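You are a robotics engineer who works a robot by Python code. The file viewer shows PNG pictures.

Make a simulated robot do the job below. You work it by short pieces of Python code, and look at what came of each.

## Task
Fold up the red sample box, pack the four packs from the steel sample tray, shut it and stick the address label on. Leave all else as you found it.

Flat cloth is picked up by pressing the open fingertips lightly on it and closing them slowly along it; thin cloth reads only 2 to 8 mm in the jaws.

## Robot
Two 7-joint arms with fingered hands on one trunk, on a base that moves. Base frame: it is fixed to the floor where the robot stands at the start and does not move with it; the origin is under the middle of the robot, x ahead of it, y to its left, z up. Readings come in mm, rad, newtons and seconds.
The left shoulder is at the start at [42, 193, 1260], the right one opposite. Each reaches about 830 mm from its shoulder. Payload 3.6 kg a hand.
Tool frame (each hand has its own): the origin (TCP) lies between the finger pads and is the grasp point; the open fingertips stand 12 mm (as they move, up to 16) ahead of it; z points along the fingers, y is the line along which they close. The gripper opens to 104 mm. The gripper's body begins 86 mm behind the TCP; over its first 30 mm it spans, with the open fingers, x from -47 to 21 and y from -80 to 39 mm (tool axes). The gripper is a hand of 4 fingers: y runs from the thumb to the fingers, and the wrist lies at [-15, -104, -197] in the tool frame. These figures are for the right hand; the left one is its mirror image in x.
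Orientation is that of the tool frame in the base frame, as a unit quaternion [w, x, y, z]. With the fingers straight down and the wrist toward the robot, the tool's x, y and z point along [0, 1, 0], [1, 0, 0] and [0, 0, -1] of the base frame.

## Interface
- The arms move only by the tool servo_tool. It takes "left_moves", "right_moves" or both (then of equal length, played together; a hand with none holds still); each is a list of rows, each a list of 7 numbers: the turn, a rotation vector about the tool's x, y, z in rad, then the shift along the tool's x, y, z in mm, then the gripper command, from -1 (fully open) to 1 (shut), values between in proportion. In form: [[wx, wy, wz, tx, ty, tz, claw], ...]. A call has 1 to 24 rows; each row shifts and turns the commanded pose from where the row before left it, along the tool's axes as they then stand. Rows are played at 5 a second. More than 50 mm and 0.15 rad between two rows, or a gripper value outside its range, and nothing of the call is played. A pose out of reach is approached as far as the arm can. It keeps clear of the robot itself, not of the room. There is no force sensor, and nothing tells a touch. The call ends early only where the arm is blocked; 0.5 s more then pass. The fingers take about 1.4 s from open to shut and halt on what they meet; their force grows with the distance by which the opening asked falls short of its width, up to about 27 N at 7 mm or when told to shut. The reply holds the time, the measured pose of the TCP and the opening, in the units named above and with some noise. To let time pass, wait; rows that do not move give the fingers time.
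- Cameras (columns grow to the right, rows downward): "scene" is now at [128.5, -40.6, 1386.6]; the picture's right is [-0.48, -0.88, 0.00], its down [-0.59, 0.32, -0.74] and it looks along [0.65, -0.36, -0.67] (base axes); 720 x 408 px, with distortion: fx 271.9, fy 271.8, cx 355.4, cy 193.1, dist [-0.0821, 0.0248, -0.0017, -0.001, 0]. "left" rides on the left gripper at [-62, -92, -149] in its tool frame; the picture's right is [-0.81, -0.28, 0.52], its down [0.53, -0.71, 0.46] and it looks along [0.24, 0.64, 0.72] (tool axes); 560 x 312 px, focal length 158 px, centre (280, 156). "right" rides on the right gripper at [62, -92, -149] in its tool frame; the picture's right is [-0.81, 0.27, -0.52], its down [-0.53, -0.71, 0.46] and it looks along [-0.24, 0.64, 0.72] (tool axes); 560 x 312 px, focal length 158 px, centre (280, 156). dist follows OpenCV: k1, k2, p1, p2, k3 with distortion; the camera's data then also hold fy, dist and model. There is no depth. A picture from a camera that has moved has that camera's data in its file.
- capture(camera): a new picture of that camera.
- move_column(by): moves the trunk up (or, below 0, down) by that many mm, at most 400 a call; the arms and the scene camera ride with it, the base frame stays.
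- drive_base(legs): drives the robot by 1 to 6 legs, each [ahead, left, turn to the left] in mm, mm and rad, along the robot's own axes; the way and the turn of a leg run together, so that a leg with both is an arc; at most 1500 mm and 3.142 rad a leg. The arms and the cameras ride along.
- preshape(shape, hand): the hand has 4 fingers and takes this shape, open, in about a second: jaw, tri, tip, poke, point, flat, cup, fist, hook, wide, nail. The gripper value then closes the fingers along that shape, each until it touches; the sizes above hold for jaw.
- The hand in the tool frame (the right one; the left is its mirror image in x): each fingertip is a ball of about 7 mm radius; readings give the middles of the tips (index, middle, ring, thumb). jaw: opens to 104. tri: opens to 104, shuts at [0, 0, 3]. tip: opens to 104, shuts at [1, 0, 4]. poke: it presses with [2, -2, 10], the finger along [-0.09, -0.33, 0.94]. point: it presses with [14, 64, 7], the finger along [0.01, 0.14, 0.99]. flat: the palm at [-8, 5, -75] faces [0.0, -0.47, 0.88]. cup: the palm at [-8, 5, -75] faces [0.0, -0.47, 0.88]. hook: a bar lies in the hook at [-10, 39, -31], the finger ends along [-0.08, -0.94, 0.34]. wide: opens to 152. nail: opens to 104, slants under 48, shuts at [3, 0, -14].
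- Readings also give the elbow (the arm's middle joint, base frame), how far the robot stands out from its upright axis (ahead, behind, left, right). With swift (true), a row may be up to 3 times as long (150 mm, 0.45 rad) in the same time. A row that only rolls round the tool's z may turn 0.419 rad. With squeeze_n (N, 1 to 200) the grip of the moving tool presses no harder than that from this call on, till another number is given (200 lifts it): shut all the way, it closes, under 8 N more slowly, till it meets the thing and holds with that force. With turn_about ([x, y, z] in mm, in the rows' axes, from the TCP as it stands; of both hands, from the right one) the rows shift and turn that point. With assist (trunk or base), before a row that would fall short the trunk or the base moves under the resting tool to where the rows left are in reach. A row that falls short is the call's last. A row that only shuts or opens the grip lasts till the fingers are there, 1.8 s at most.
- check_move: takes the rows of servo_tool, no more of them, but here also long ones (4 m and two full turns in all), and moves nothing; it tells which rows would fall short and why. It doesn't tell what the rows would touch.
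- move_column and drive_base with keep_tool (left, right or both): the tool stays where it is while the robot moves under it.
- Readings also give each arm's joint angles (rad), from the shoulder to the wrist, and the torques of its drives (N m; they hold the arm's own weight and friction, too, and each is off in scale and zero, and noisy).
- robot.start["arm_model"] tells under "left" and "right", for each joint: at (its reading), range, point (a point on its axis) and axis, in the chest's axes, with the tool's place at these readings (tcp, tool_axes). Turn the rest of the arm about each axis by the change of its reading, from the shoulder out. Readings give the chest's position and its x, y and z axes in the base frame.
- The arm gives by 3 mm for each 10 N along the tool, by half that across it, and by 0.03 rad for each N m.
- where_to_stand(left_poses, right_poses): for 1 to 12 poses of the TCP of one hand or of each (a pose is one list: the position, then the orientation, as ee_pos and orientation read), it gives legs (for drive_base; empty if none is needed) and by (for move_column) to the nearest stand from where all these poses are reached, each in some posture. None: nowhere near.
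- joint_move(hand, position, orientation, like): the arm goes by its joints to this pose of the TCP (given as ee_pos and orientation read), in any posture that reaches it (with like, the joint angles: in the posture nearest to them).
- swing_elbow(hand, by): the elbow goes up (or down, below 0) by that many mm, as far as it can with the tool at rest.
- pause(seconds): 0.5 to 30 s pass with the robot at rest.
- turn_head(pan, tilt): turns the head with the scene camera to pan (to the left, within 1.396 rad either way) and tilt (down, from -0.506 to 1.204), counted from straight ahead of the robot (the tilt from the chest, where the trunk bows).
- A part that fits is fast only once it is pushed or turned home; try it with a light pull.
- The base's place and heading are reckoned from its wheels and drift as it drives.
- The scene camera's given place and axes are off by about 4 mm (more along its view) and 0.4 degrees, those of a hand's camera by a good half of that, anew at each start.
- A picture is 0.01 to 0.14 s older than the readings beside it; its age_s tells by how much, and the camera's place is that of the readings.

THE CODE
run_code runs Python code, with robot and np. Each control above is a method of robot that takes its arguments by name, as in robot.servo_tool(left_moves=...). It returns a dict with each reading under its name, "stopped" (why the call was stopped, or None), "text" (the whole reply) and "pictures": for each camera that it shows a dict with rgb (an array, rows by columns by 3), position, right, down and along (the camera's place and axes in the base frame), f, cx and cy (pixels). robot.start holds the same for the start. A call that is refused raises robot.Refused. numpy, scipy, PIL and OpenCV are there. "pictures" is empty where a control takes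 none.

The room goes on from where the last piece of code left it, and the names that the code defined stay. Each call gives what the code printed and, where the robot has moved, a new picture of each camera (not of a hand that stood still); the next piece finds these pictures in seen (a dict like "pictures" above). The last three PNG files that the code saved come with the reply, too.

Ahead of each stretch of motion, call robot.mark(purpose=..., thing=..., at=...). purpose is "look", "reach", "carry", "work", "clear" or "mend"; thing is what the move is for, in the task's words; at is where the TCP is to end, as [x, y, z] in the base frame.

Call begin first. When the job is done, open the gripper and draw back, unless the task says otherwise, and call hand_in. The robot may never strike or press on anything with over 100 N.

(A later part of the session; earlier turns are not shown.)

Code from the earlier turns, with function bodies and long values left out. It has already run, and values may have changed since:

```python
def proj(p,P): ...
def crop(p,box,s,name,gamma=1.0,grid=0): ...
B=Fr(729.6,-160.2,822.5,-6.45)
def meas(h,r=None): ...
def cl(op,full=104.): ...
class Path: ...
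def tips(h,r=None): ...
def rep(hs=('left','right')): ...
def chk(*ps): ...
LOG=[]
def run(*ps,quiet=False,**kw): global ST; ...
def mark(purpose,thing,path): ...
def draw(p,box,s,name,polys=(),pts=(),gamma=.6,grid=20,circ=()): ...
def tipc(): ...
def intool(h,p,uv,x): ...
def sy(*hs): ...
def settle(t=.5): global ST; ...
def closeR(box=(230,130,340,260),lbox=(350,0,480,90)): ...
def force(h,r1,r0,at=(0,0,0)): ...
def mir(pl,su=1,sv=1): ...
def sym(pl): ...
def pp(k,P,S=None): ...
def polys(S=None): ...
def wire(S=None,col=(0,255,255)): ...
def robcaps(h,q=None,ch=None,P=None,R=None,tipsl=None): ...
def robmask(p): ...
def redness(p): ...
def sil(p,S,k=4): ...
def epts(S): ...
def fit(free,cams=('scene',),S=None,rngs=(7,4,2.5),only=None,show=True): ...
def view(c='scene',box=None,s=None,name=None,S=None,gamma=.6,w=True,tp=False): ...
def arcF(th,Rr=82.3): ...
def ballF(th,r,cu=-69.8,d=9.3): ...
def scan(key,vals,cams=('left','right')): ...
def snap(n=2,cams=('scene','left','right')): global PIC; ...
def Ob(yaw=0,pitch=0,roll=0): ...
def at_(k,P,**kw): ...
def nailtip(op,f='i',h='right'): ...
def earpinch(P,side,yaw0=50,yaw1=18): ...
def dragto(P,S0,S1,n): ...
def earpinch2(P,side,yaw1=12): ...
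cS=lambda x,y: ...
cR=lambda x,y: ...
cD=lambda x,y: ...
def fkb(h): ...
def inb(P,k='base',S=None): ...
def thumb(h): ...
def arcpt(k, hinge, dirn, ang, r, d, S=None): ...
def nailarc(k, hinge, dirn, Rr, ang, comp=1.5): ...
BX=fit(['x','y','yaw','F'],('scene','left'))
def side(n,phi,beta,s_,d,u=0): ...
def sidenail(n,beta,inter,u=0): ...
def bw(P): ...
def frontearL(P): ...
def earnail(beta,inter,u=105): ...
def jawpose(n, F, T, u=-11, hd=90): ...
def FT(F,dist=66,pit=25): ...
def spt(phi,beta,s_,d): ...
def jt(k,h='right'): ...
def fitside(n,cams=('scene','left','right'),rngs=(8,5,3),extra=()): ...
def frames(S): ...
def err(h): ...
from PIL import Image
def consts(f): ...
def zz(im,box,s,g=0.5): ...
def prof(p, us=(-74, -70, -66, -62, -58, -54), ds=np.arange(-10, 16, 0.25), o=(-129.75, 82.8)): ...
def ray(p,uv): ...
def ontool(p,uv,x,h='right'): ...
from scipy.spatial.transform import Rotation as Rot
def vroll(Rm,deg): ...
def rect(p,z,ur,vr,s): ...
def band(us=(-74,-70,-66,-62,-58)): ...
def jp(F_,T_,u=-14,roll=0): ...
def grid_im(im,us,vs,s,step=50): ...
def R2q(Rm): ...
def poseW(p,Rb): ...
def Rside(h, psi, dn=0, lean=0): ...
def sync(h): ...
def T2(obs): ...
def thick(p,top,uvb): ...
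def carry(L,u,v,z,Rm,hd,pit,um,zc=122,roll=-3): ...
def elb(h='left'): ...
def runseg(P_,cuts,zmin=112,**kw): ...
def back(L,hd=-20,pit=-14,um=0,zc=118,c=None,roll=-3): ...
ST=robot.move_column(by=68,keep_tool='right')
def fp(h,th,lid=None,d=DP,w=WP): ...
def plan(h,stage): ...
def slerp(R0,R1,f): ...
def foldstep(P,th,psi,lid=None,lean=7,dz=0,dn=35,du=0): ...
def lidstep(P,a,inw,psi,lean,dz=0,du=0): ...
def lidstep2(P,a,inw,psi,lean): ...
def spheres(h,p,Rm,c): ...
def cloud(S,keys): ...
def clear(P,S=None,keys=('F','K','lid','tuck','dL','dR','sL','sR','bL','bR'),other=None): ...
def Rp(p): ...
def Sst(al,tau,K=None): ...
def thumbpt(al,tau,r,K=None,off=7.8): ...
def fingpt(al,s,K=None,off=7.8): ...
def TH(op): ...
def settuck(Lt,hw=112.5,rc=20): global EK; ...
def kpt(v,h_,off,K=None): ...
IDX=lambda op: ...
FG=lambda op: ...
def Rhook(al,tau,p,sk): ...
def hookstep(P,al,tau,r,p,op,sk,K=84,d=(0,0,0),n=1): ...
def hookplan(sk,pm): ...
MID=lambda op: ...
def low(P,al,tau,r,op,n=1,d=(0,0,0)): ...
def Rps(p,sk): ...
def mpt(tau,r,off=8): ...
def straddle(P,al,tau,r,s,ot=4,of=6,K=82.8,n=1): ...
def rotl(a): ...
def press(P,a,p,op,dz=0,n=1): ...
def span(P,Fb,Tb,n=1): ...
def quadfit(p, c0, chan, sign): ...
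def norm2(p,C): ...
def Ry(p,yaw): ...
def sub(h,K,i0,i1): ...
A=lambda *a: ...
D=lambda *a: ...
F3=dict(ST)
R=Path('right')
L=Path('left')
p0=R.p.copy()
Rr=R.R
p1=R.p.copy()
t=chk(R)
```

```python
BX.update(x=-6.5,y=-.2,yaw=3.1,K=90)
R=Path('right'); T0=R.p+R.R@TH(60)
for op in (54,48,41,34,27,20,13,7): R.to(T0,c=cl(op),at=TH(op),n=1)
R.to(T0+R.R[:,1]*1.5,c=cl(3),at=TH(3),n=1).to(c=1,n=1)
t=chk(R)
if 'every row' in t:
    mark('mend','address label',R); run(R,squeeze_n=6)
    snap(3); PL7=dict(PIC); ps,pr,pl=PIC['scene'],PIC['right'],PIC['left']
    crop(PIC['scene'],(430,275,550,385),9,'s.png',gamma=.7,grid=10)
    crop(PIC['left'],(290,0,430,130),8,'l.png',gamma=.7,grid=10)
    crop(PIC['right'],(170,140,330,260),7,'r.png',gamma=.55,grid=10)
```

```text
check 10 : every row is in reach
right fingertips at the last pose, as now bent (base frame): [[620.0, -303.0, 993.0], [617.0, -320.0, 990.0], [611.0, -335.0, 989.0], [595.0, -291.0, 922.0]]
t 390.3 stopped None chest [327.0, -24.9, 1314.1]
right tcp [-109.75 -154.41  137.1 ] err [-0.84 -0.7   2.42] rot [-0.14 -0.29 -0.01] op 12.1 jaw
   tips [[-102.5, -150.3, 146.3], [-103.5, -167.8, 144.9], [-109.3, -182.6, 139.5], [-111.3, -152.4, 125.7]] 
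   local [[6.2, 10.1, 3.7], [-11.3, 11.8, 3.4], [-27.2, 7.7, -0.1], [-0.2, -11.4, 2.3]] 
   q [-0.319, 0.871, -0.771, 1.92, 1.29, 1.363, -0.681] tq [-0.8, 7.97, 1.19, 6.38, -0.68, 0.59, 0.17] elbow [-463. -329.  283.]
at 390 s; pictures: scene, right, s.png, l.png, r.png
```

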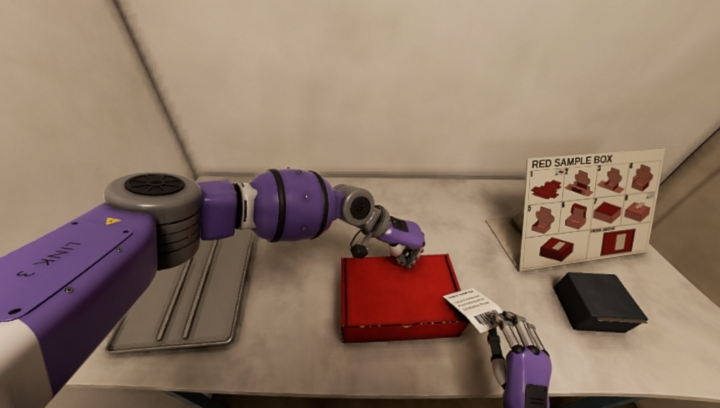

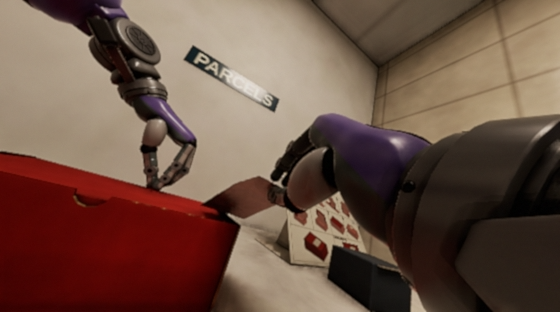

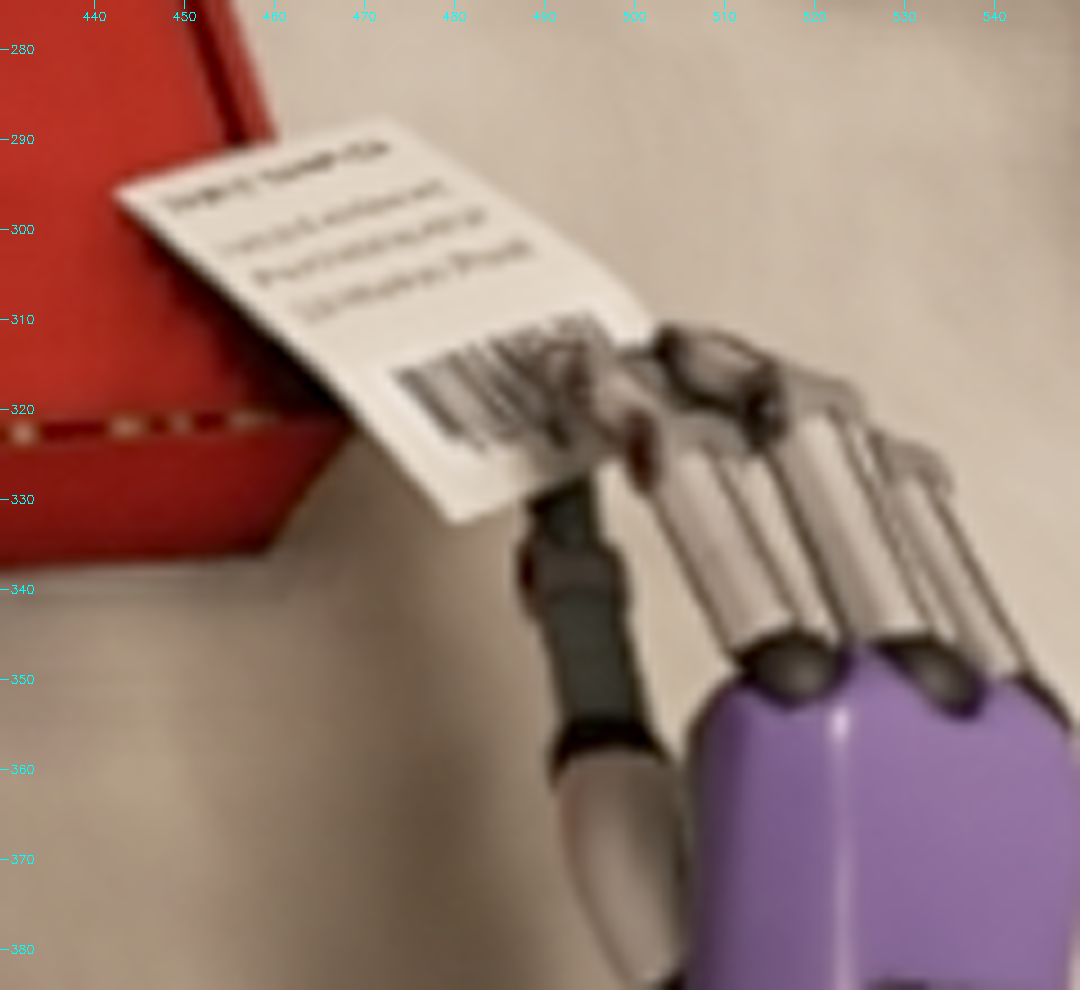

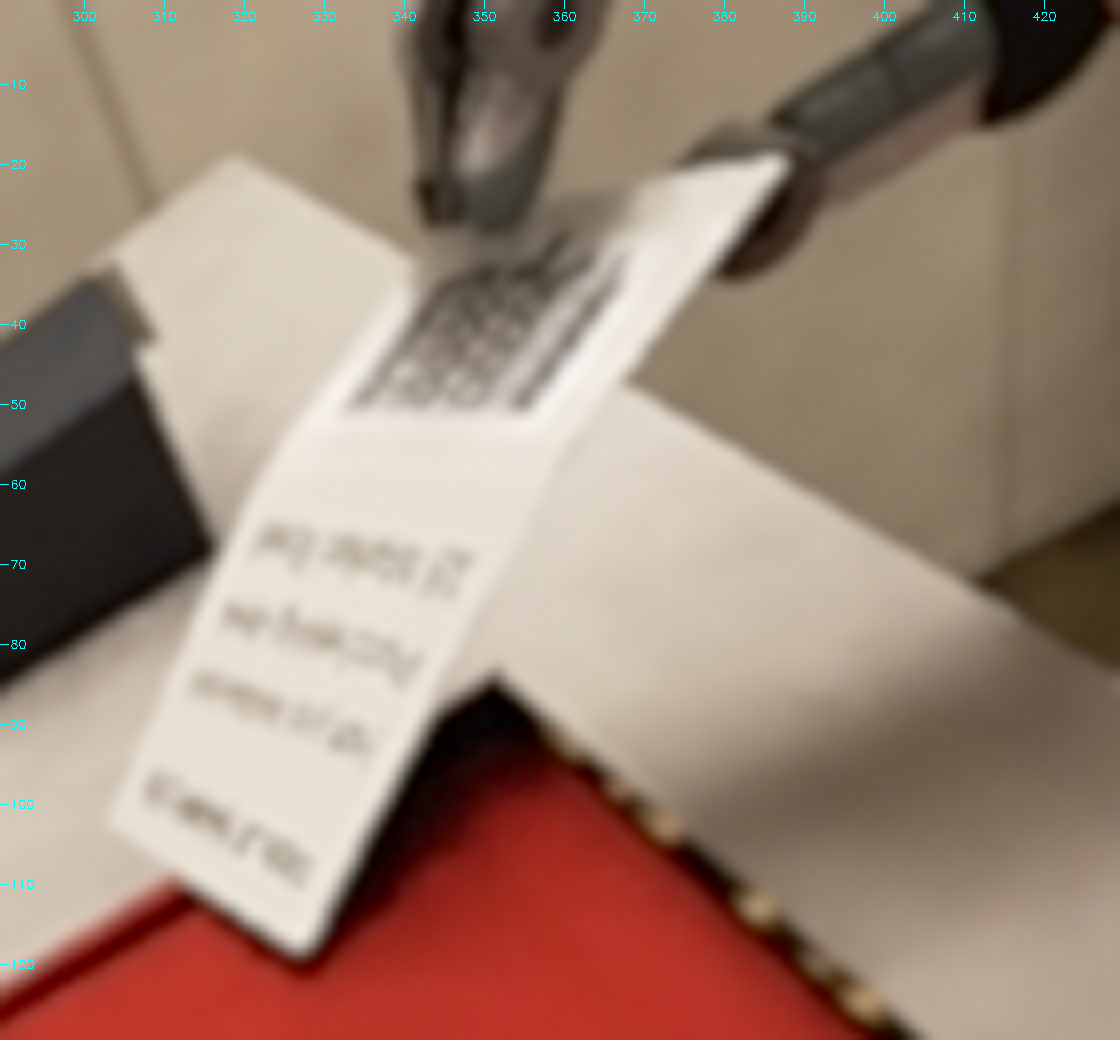

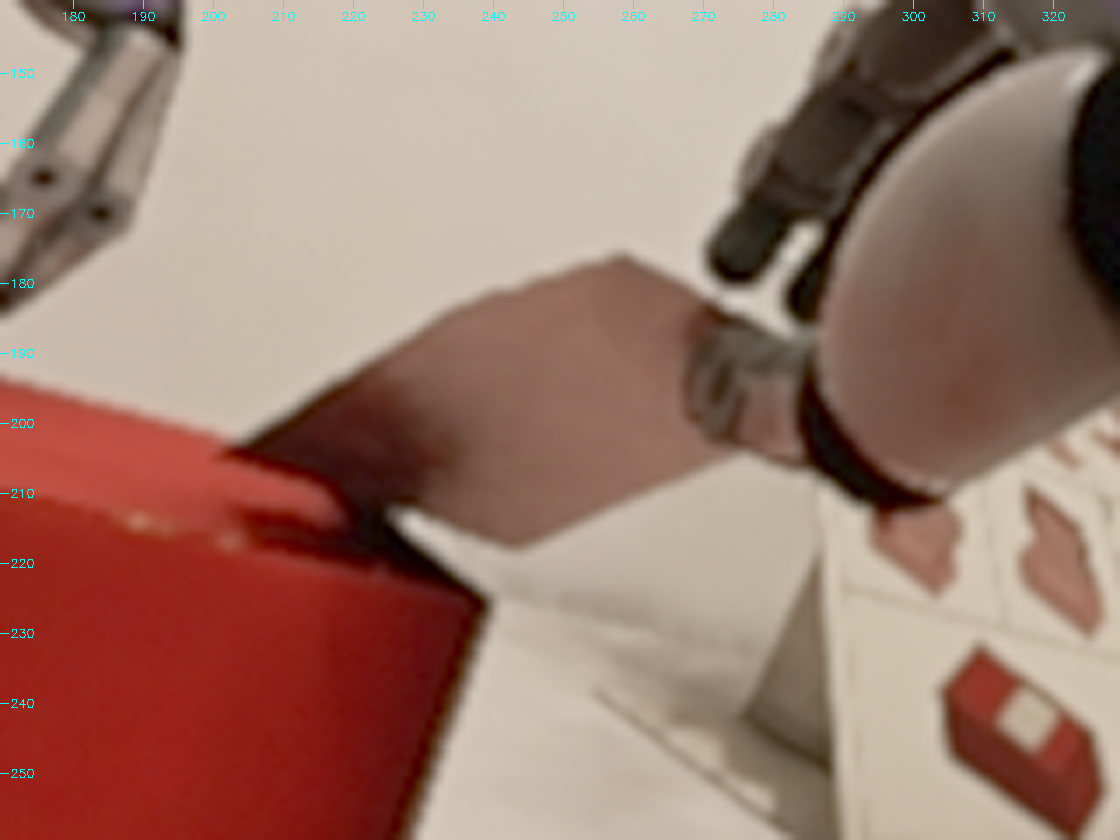

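```python
R=Path('right'); L=Path('left'); Rb=frames(BX)['base'][0]
R.to(c=cl(12),n=1); R.k=[]; R.by([2,0,10],n=1).by([10,8,16],n=1).by([18,22,14],n=1)
L.by([0,0,12],n=1).to(bw((68,30,122)),c=cl(20),n=1).to(bw((76,62,128)),c=cl(36),n=1)
t=chk(L,R)
if 'every row' in t:
    mark('mend','address label',R); run(L,R)
    snap(3); PL8=dict(PIC); ps,pr,pl=PIC['scene'],PIC['right'],PIC['left']
    crop(PIC['scene'],(410,245,530,355),9,'s.png',gamma=.7,grid=10)
    crop(PIC['left'],(270,0,410,140),8,'l.png',gamma=.7,grid=10)
    crop(PIC['right'],(170,140,330,260),7,'r.png',gamma=.55,grid=10)
```

```text
check 3 : every row is in reach
left fingertips at the last pose, as now bent (base frame): [[797.0, -107.0, 948.0], [812.0, -105.0, 950.0], [830.0, -103.0, 953.0], [803.0, -100.0, 950.0]]
right fingertips at the last pose, as now bent (base frame): [[645.0, -271.0, 1009.0], [642.0, -288.0, 1007.0], [635.0, -301.0, 1000.0], [636.0, -271.0, 988.0]]
Traceback (most recent call last):
  File "code233", line 6, in <module>
    mark('mend','address label',R); run(L,R)
                                    ~~~^^^^^
  File "code15", line 66, in run
    assert np.linalg.norm(a[:,3:6],axis=1).max()<=50*lim and np.linalg.norm(a[:,:3],axis=1).max()<=.15*lim,('row too long',np.linalg.norm(a[:,3:6],axis=1).max(),np.linalg.norm(a[:,:3],axis=1).max())
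           ^^^^^^^^^^^^^^^^^^^^^^^^^^^^^^^^^^^^^^^^^^^^^^^^^^^^^^^^^^^^^^^^^^^^^^^^^^^^^^^^^^^^^^^^^^^^^^^
AssertionError: ('row too long', np.float64(54.64192188257993), np.float64(7.451761931771561e-18))
at 390 s; pictures: scene
```

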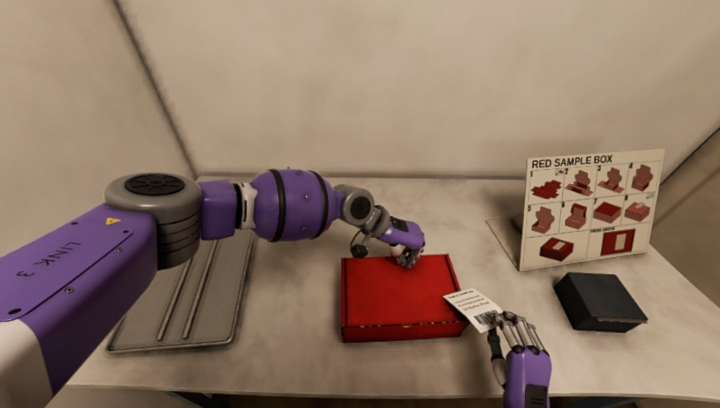

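```python
R=Path('right'); L=Path('left')
R.by([2,0,7],c=cl(12),n=1).by([4,2,9],n=1).by([6,5,9],n=1).by([8,8,7],n=1)
L.by([0,0,13],n=1).to(bw((64,15,120)),c=cl(16),n=1).to(bw((76,62,128)),c=cl(36),n=2)
mark('mend','address label',R); run(L,R)
snap(3); PL8=dict(PIC); ps,pr,pl=PIC['scene'],PIC['right'],PIC['left']
crop(PIC['scene'],(420,255,540,365),9,'s.png',gamma=.7,grid=10)
crop(PIC['left'],(270,0,410,140),8,'l.png',gamma=.7,grid=10)
crop(PIC['right'],(170,140,330,260),7,'r.png',gamma=.55,grid=10)
```

```text
t 391.6 stopped None chest [328.5, -24.4, 1313.5]
left tcp [ 66.22  67.67 131.7 ] err [0.18 1.85 2.4 ] rot [ 0.18 -0.2   0.37] op 27.9 jaw
   tips [[63.8, 42.7, 130.2], [80.6, 46.1, 130.0], [97.1, 48.6, 134.5], [62.7, 90.7, 126.4]] 
   local [[-6.2, 24.0, 3.9], [10.9, 23.2, 4.1], [27.6, 23.8, -0.3], [0.1, -23.7, 2.9]] 
   q [1.449, 0.454, -1.735, 1.384, 1.915, -0.637, -0.789] tq [18.47, 0.25, 5.6, 0.93, 0.47, 0.39, 0.22] elbow [-118.  402.  410.]
right tcp [ -87.95 -138.96  169.4 ] err [ 0.96 -0.25  2.72] rot [ 0.1  -0.18  0.08] op 12.2 jaw
   tips [[-79.8, -135.3, 180.9], [-80.9, -152.1, 178.5], [-85.4, -167.2, 176.5], [-90.8, -136.3, 154.9]] 
   local [[6.2, 12.6, 3.8], [-10.7, 13.3, 3.7], [-26.2, 12.9, 0.2], [-0.2, -14.8, 2.2]] 
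   q [-0.286, 0.888, -0.757, 2.044, 1.358, 1.309, -0.801] tq [0.17, 7.67, 1.37, 6.91, -0.77, 0.48, 0.08] elbow [-451. -333.  285.]
at 392 s; pictures: scene, right, left, s.png, l.png, r.png
```

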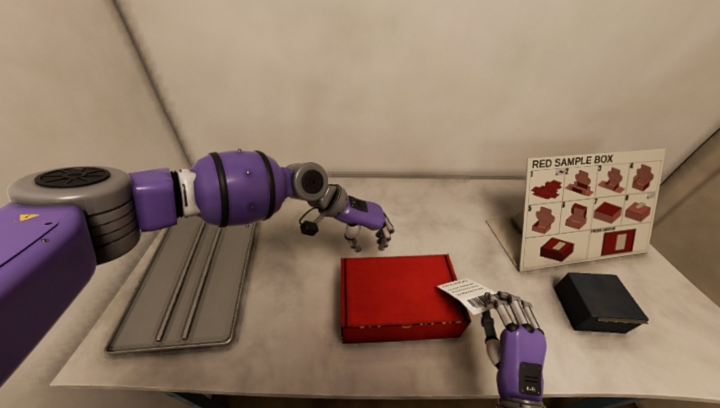

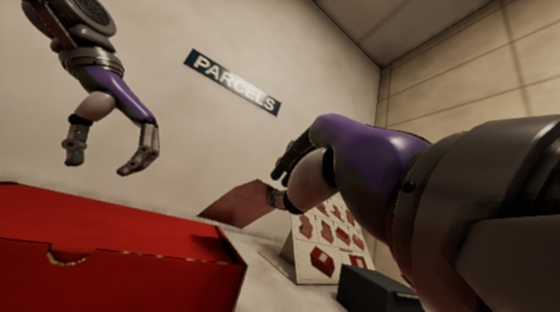

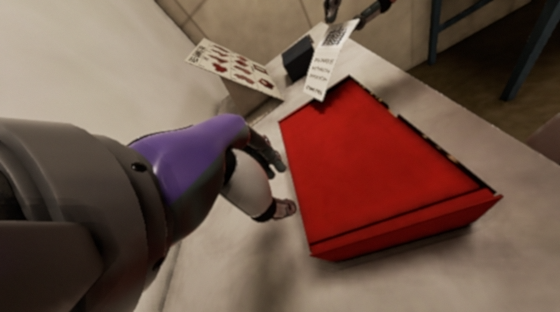

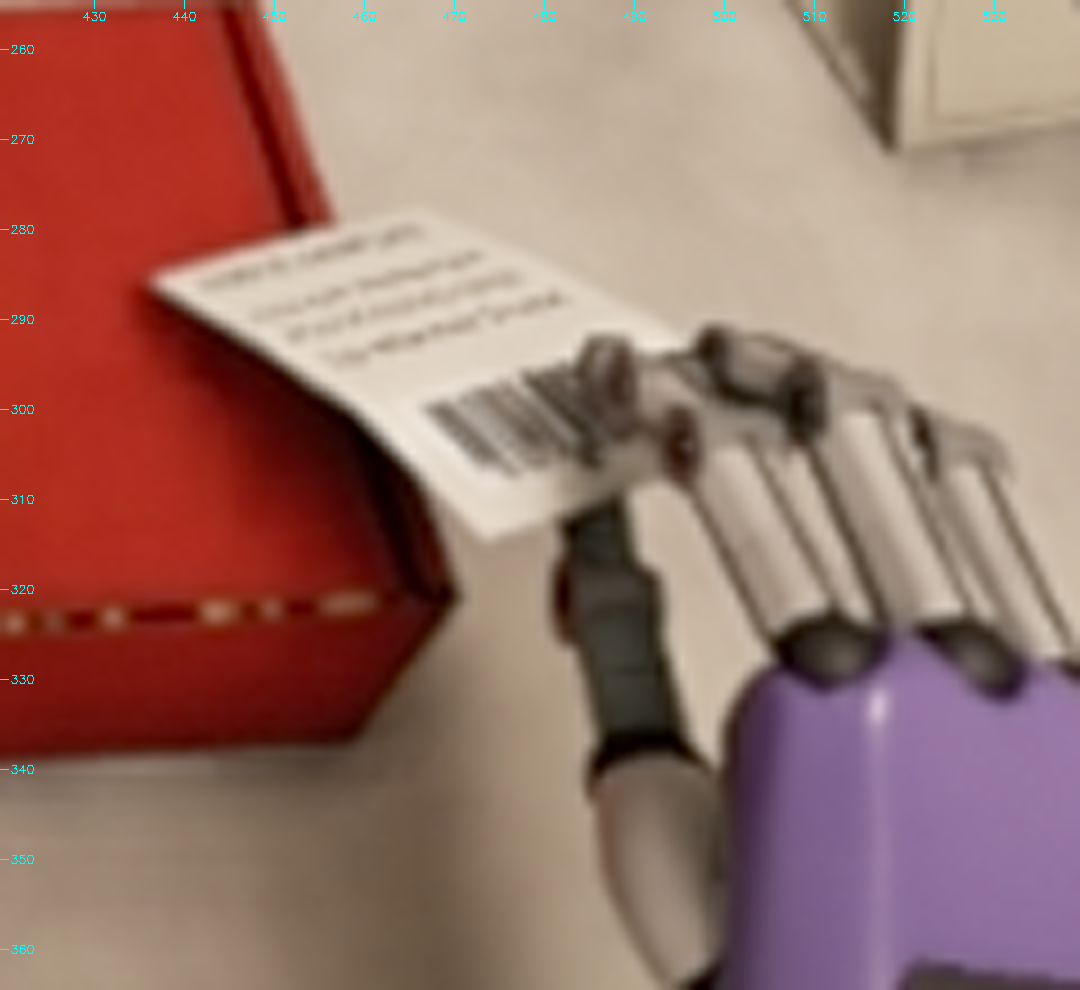

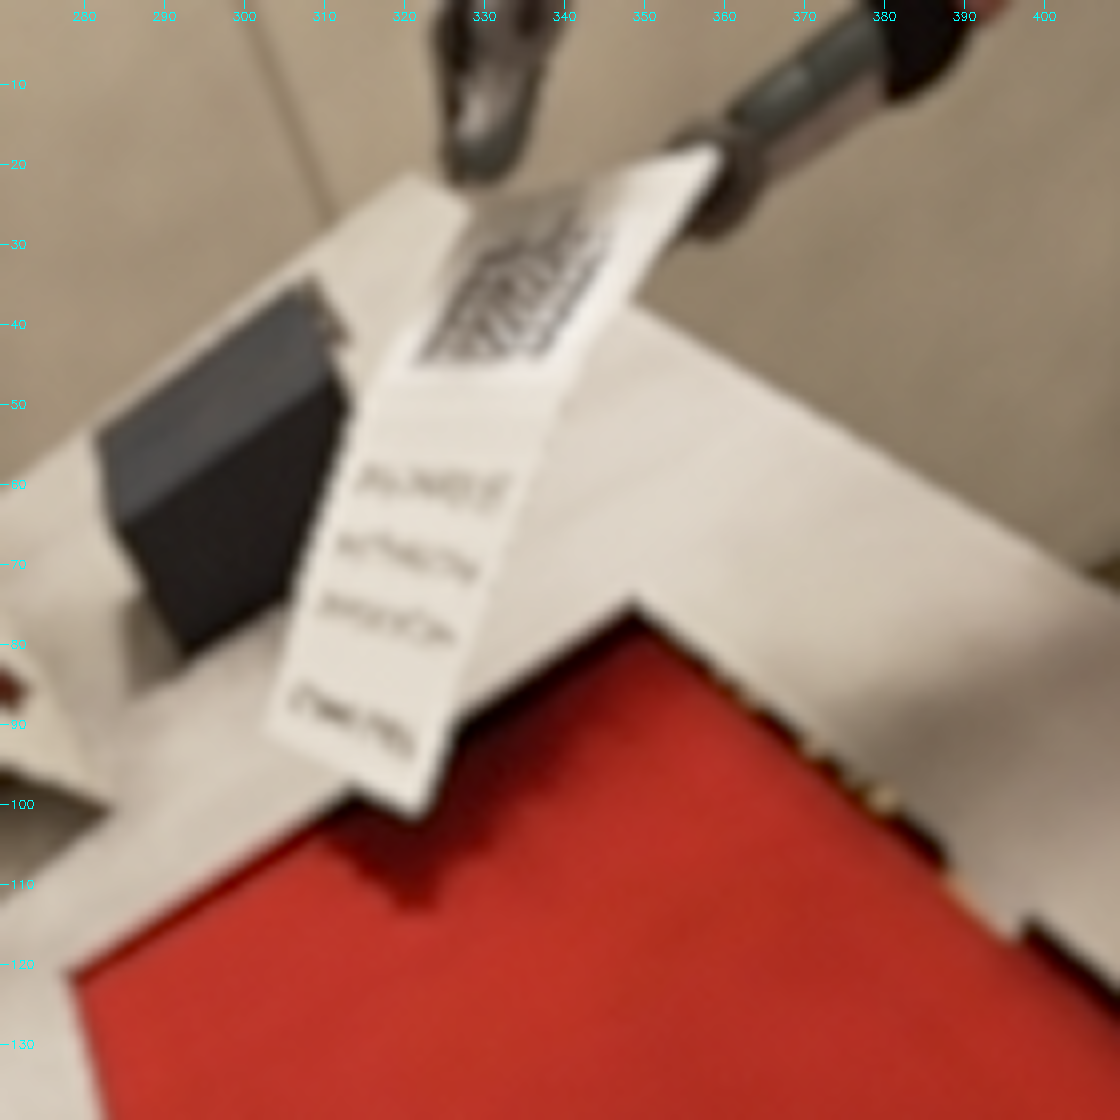

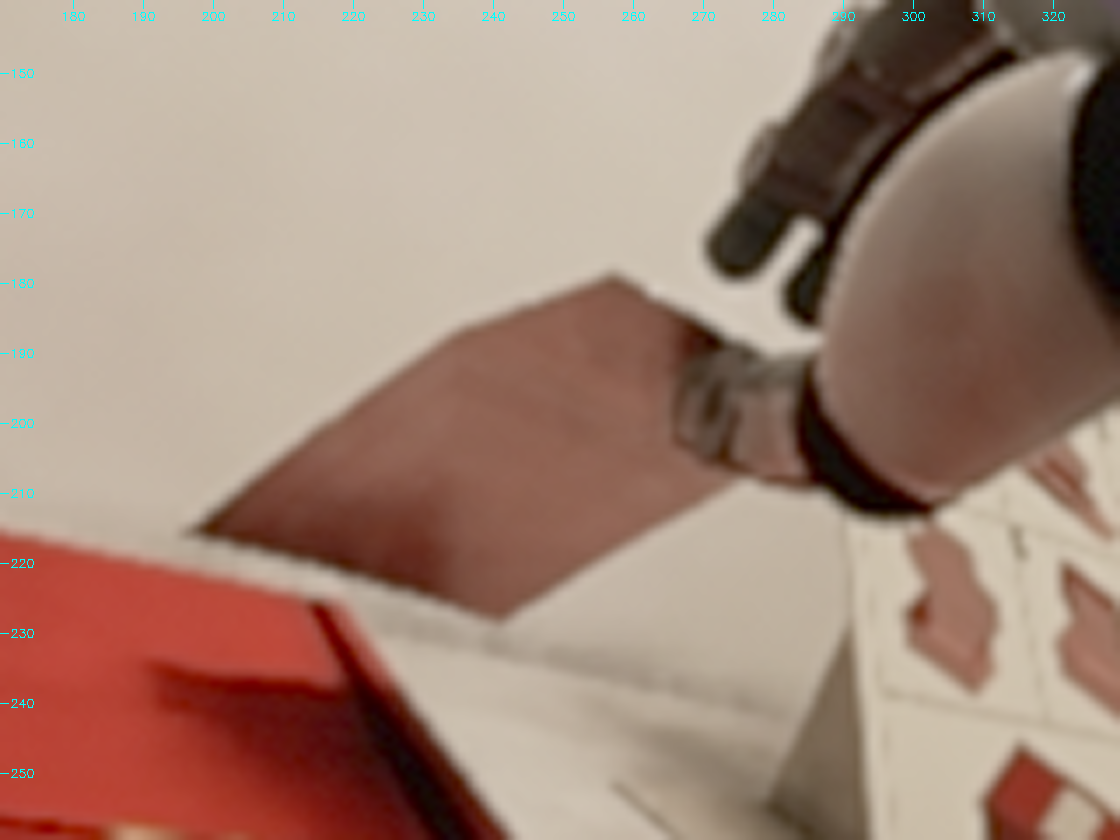

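```python
FLc=T2([(ps,A(435.5,286.3)),(pr,A(196,215.5)),(pl,A(321.5,102.5))]); FRc=T2([(ps,A(467,277.5)),(pr,A(241,228.3)),(pl,A(302.5,91))]); NLc=T2([(ps,A(473.5,314.7)),(pr,A(257,178.5)),(pl,A(360.3,17.5))]); MLc=T2([(ps,A(460,301.5)),(pr,A(234.5,186.7)),(pl,A(339.5,48))])
for x in (FLc,FRc,NLc,MLc): print(x)
S=fit(['x','y','yaw','K'],cams=('scene','left','right'),rngs=(6,4,3)); fit(['x','y','yaw'],cams=('scene',),rngs=(6,4,3))
pm,Rm=meas('right'); pm=B.b(pm); Rm=B.R.T@Rm
LT={k:(v[0]-pm)@Rm for k,v in dict(FL=FLc,FR=FRc,NL=NLc,ML=MLc).items()}
un=lambda v: v/np.linalg.norm(v)
wv=un(LT['FL']-LT['FR']); dv=un(LT['ML']-LT['NL']); print('angle w,d',np.degrees(np.arccos(wv@dv)),np.degrees(np.arccos(wv@un(LT['FL']-LT['ML']))))
dv=un(dv-wv*(wv@dv)); nv=np.cross(dv,wv)      # near tile frame in the tool: length, width(left), top normal
TL=np.c_[dv,wv,nv]; HGT=LT['ML']-wv*37.6; print(TL.round(2),HGT,'thumb in tile frame',(A(-.2,-14.3,2.3)-HGT)@TL,'lengths',np.linalg.norm(LT['ML']-LT['NL']),np.linalg.norm(LT['FL']-LT['ML']))
print('world',(Rm@TL).round(2))
```

```text
(array([-15.2, -71.7, 104.8]), [[0.4, -0.7], [-1.6, 1.0], [0.3, -0.7]])
(array([   7. , -144.2,  100.5]), [[-0.5, -0.2], [0.8, -0.1], [0.2, 0.1]])
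(array([-106.1, -106.3,  166.1]), [[-0.1, 0.0], [0.9, -0.9], [0.0, 1.0]])
(array([-71.7, -95.6, 152.1]), [[0.0, -1.6], [0.4, 0.6], [1.9, -0.4]])
{'x': -8.1, 'y': 1.0, 'yaw': 3.3, 'K': 89.3} n [313, 170, 121] med 0.42
{'x': -8.0, 'y': 0.6, 'yaw': 3.0} n [287] med 0.29
angle w,d 90.939523500474 87.32016010914407
[[ 0.28  0.93  0.25]
 [-0.1  -0.23  0.97]
 [ 0.95 -0.3   0.03]] [  5.75 -10.45  32.14] thumb in tile frame [-29.76   4.34  -6.01] lengths 38.650355755154436 77.46450800205213
world [[ 0.89 -0.29  0.36]
 [ 0.29  0.95  0.06]
 [-0.36  0.06  0.93]]
at 392 s; pictures: none, as the robot has not moved
```

```python
BX.update(x=-8,y=.8,yaw=3.2,K=89.5,lid=92.8); Rb=frames(BX)['base'][0]
zl=lambda u: 84.3-(81.7-u)*np.tan(np.radians(2.3))     # top of the lid, blank z
YC=0.
def Rtile(sig):
    s=np.radians(sig); d=np.array([np.cos(s),0,-np.sin(s)]); w=np.array([0,1.,0])
    return Rot.from_euler('z',YC,degrees=True).as_matrix()@Rb@np.c_[d,w,np.cross(d,w)]@TL.T
def lay(P,u,hh,sig,n=1,v=-21): P.to(bw((u,v,zl(-18.5)+hh)),Rtile(sig),at=HGT,n=n)
R=Path('right'); L=Path('left'); print(np.degrees(Rot.from_matrix(R.R.T@Rtile(21)).magnitude()))
lay(R,-3.8,63,21,n=5); KH=list(R.k)
lay(R,-3.8,49,21); lay(R,-9.5,36,23); lay(R,-14,23,29); lay(R,-17.5,11,37); lay(R,-18.5,2,45)
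RP=Ry(1,BX['yaw']-90)
L.wait(7).to(bw((16,-21,zl(16)+11+14)),RP,cl(36),n=3).to(bw((16,-21,zl(16)+11-5)),n=1).to(bw((16,-21,zl(16)+11)),c=cl(2),n=1)
clear(R,keys=('F','lid','sR'),other=L); t=chk(L,R)
print(Rtile(45).round(2))
X,r_=spheres('right',*R.k[-1]); Y,r2=spheres('left',*L.k[-1]); dd=np.linalg.norm(X[:,None]-Y[None],axis=2)-r_[:,None]-r2[None]; print(np.unravel_index(dd.argmin(),dd.shape),inb(X[[0,2,5,7,10,12,15]]).round())
```

```text
14.12147340645544
0 [ -79. -115.  166.] op 12 F 58 sph 17  other 173
1 [-69. -91. 166.] op 12 F 53 sph 17  other 150
2 [-59. -68. 165.] op 12 F 49 sph 17  other 127
3 [-49. -44. 164.] op 12 F 46 sph 18  other 106
4 [-39. -20. 164.] op 12 F 41 sph 18  other 86
5 [-39. -20. 150.] op 12 F 28 sph 18  other 85
6 [-44. -20. 138.] op 12 F 21 sph 18  other 91
7 [-46. -20. 128.] op 12 F 18 sph 17  other 66
8 [-46. -20. 119.] op 12 F 14 sph 17  other 44
9 [-43. -20. 113.] op 12 F 14 sph 17  other 26
check 12 : every row is in reach
left fingertips at the last pose, as now bent (base frame): [[729.0, -204.0, 913.0], [746.0, -205.0, 913.0], [763.0, -206.0, 917.0], [738.0, -153.0, 914.0]]
right fingertips at the last pose, as now bent (base frame): [[697.0, -174.0, 944.0], [690.0, -189.0, 945.0], [680.0, -202.0, 948.0], [677.0, -172.0, 924.0]]
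[[ 0.32  0.63  0.71]
 [ 0.95 -0.19 -0.26]
 [-0.03  0.76 -0.66]]
(np.int64(2), np.int64(19)) [[-24. -18. 118.]
 [-28. -12. 163.]
 [-30. -33. 119.]
 [-36. -30. 163.]
 [-39. -48. 122.]
 [-43. -47. 164.]
 [-44. -16.  99.]]
at 392 s; pictures: scene
```

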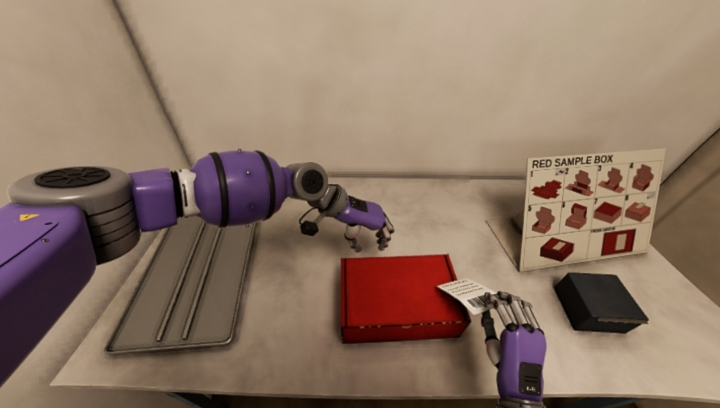

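```python
R=Path('right'); R.to(bw((-3.8,-21,zl(-18.5)+62)),Rtile(21),at=HGT,n=5,ease=True)
mark('mend','address label',R); run(R)
snap(3); PL9=dict(PIC); ps,pr,pl=PIC['scene'],PIC['right'],PIC['left']
crop(PIC['scene'],(335,225,485,345),8,'s.png',gamma=.7,grid=10)
crop(PIC['left'],(270,60,410,200),8,'l.png',gamma=.7,grid=10)
crop(PIC['right'],(170,140,330,260),7,'r.png',gamma=.55,grid=10)
pm,Rm=meas('right')
for k in LT: print(k,[proj(PIC[c],pm+Rm@LT[k])[0].round(1).tolist() for c in PIC])
```

```text
t 393.7 stopped None chest [328.5, -24.9, 1313.3]
right tcp [-40.8 -19.2 164.9] err [-1.81  0.82  2.08] rot [0.29 0.04 0.12] op 11.2 jaw
   tips [[-32.1, -17.0, 176.3], [-37.1, -33.1, 174.8], [-45.0, -46.8, 173.4], [-42.5, -17.7, 150.8]] 
   local [[6.2, 12.6, 3.8], [-10.7, 13.3, 3.7], [-26.2, 12.9, 0.2], [-1.0, -14.0, 2.6]] 
   q [0.063, 0.417, -1.019, 1.84, 1.389, 1.464, -1.262] tq [2.26, -0.33, 0.87, 7.02, -1.05, 0.17, 0.13] elbow [-397. -205.  192.]
FL [[387.3, 262.4], [302.9, 163.3], [193.5, 217.4]]
FR [[420.4, 261.1], [292.3, 131.1], [241.3, 229.0]]
NL [[398.3, 287.4], [360.3, 85.8], [257.5, 178.4]]
ML [[395.0, 274.5], [330.9, 115.2], [234.3, 188.1]]
at 394 s; pictures: scene, right, s.png, l.png, r.png
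```

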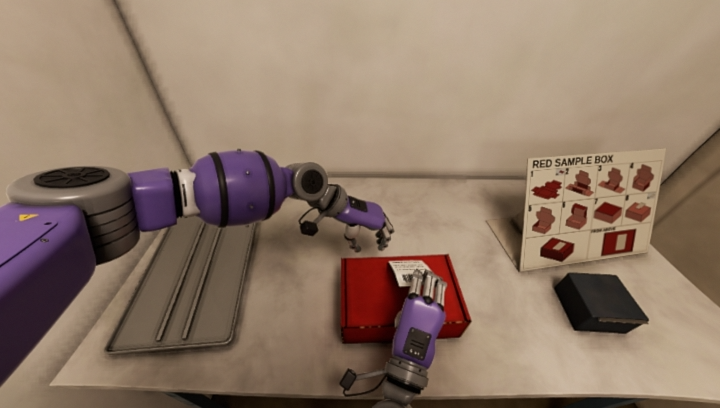

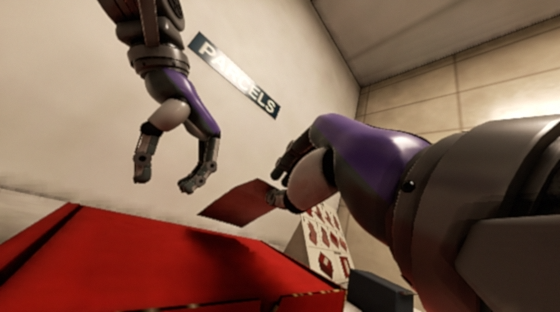

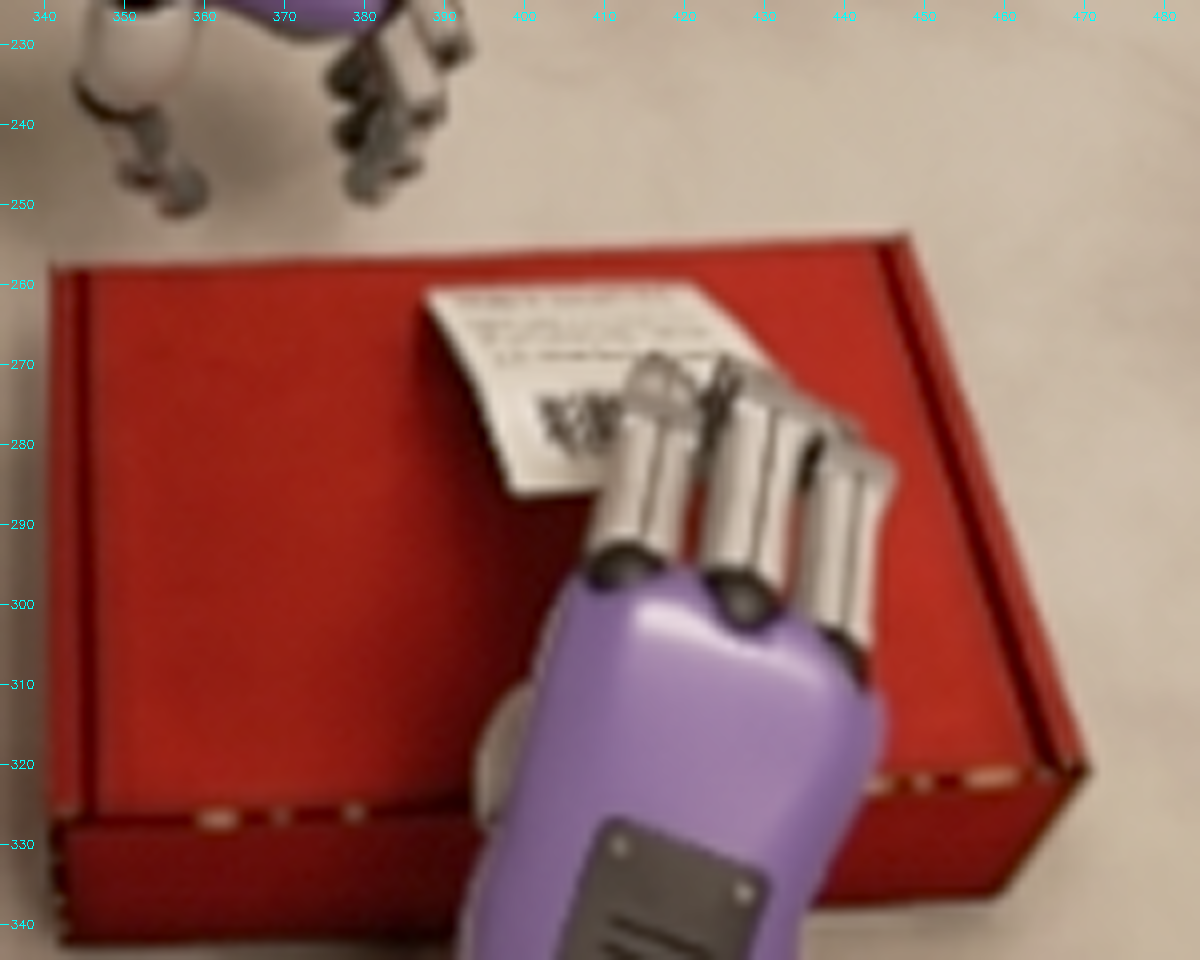

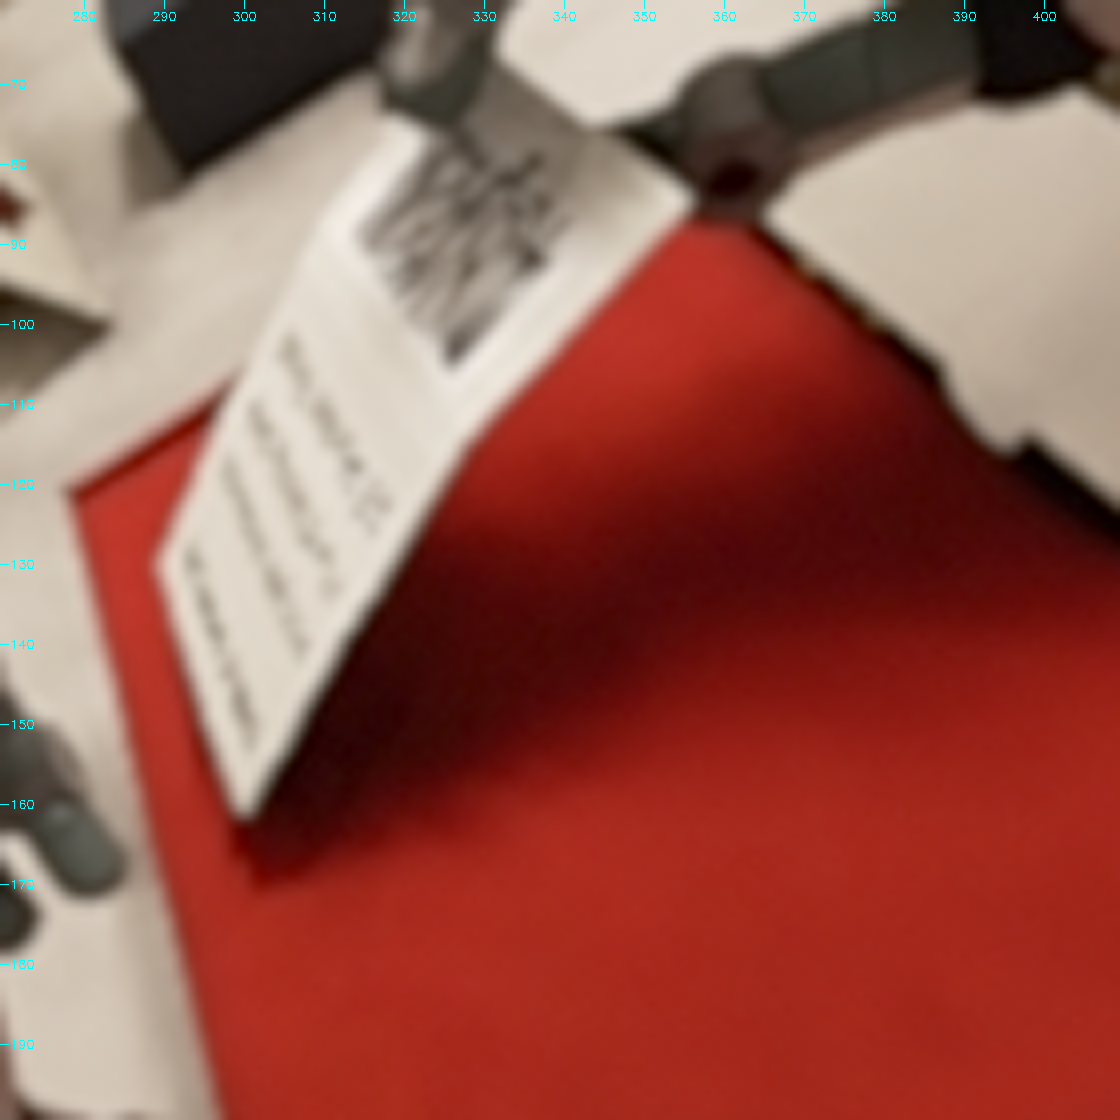

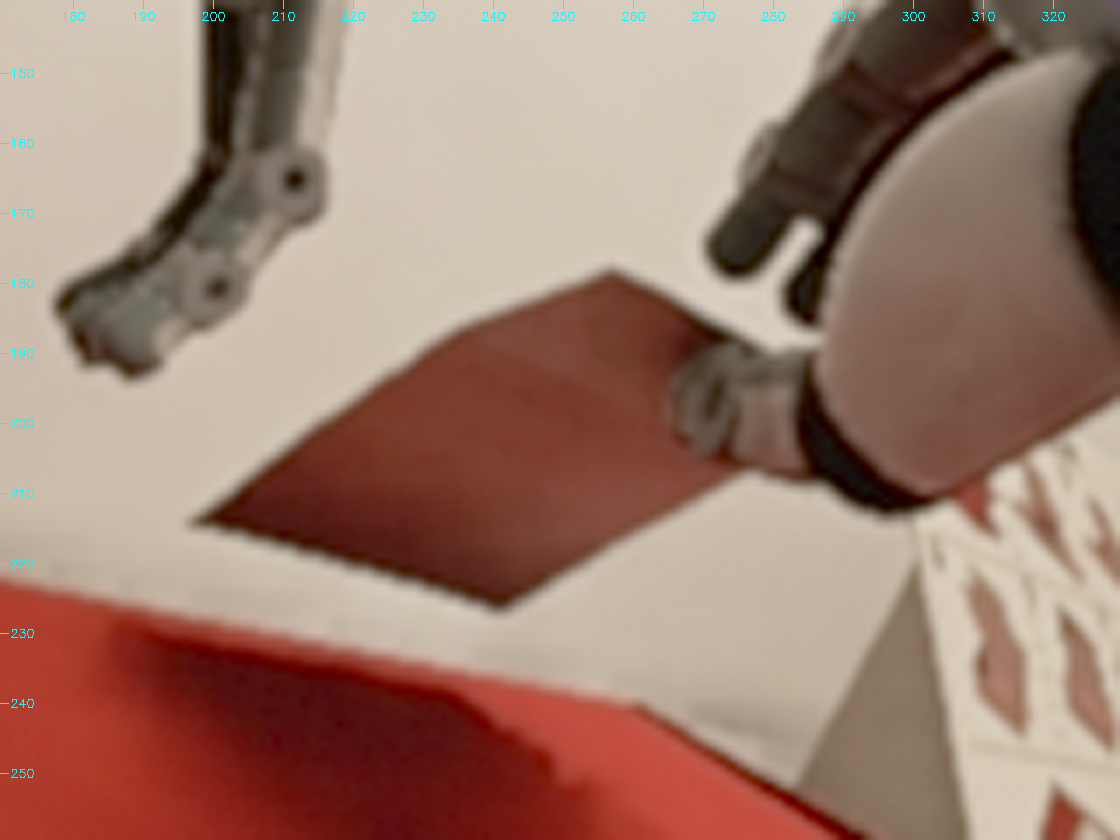

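```python
import inspect
print(HGT, TL, LT, YC)
pts={'FL':[(ps,A(387,260.7)),(pl,A(300,163)),(pr,A(196,214))],
'FR':[(ps,A(421,259.7)),(pl,A(288.3,130)),(pr,A(241,226.5))],
'NL':[(ps,A(398.3,286.5)),(pl,A(357,84.8)),(pr,A(257,177.7))],
'ML':[(pl,A(328,116)),(pr,A(235,186.5))],
'RR':[(ps,A(448,253.8)),(pl,A(277.5,120.5)),(pr,A(260.5,240.3))]}
for k,v in pts.items():
    try:
        r=T2(v); print(k,r)
    except Exception as e: print(k,e)
```

```text
[  5.75 -10.45  32.14] [[ 0.28  0.93  0.25]
 [-0.1  -0.23  0.97]
 [ 0.95 -0.3   0.03]] {'FL': array([ 59.49, -48.84,  89.8 ]), 'FR': array([-10.82, -31.43, 112.63]), 'NL': array([ 30.14, -15.37, -16.2 ]), 'ML': array([ 40.56, -19.07,  20.84])} 0.0
FL (array([ 48.6,  25.3, 102.3]), [[0.4, -0.1], [0.2, -0.5], [-1.3, 0.0]])
FR (array([ 54.6, -51.8, 101.1]), [[-0.0, -0.8], [1.0, 0.5], [0.7, -0.1]])
NL (array([-48.7,  16. , 161. ]), [[0.3, -0.3], [0.8, 0.8], [0.4, -0.4]])
ML (array([-11.8,  17.5, 147.3]), [[-0.1, -0.8], [-0.7, 0.3]])
RR (array([  83.4, -124. ,   82.9]), [[-0.4, -0.4], [0.2, 0.8], [1.4, -0.2]])
at 394 s; pictures: none, as the robot has not moved
```

```python
YC=-1.5
R=Path('right')
for u,hh,sg in [(-3.8,49,21),(-9.5,36,23),(-14,23,29),(-17.5,11,37),(-18.5,2,45)]: lay(R,u,hh,sg,v=-21.5)
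chk(R); clear(R,keys=('lid','F','sL','sR'),other=Path('left'))
Image.fromarray(np.clip(PIC['scene']['rgb'],0,255).astype(np.uint8)).resize((1440,816)).save('s.png')
crop(PIC['left'],(200,20,480,260),4,'l.png');crop(PIC['right'],(130,100,370,300),4,'r.png')
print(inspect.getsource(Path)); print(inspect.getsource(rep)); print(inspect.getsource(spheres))
```

```text
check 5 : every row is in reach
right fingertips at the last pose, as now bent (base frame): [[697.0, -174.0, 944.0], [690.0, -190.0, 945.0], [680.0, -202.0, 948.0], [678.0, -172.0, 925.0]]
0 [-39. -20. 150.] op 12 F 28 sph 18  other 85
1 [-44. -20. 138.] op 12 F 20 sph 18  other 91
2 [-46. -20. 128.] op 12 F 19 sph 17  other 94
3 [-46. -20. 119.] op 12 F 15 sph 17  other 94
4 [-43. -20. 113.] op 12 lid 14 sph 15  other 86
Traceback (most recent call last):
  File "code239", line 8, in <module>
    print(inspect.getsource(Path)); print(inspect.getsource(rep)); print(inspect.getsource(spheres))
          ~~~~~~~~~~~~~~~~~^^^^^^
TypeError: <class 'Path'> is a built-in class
at 394 s; pictures: scene, s.png, l.png, r.png
```

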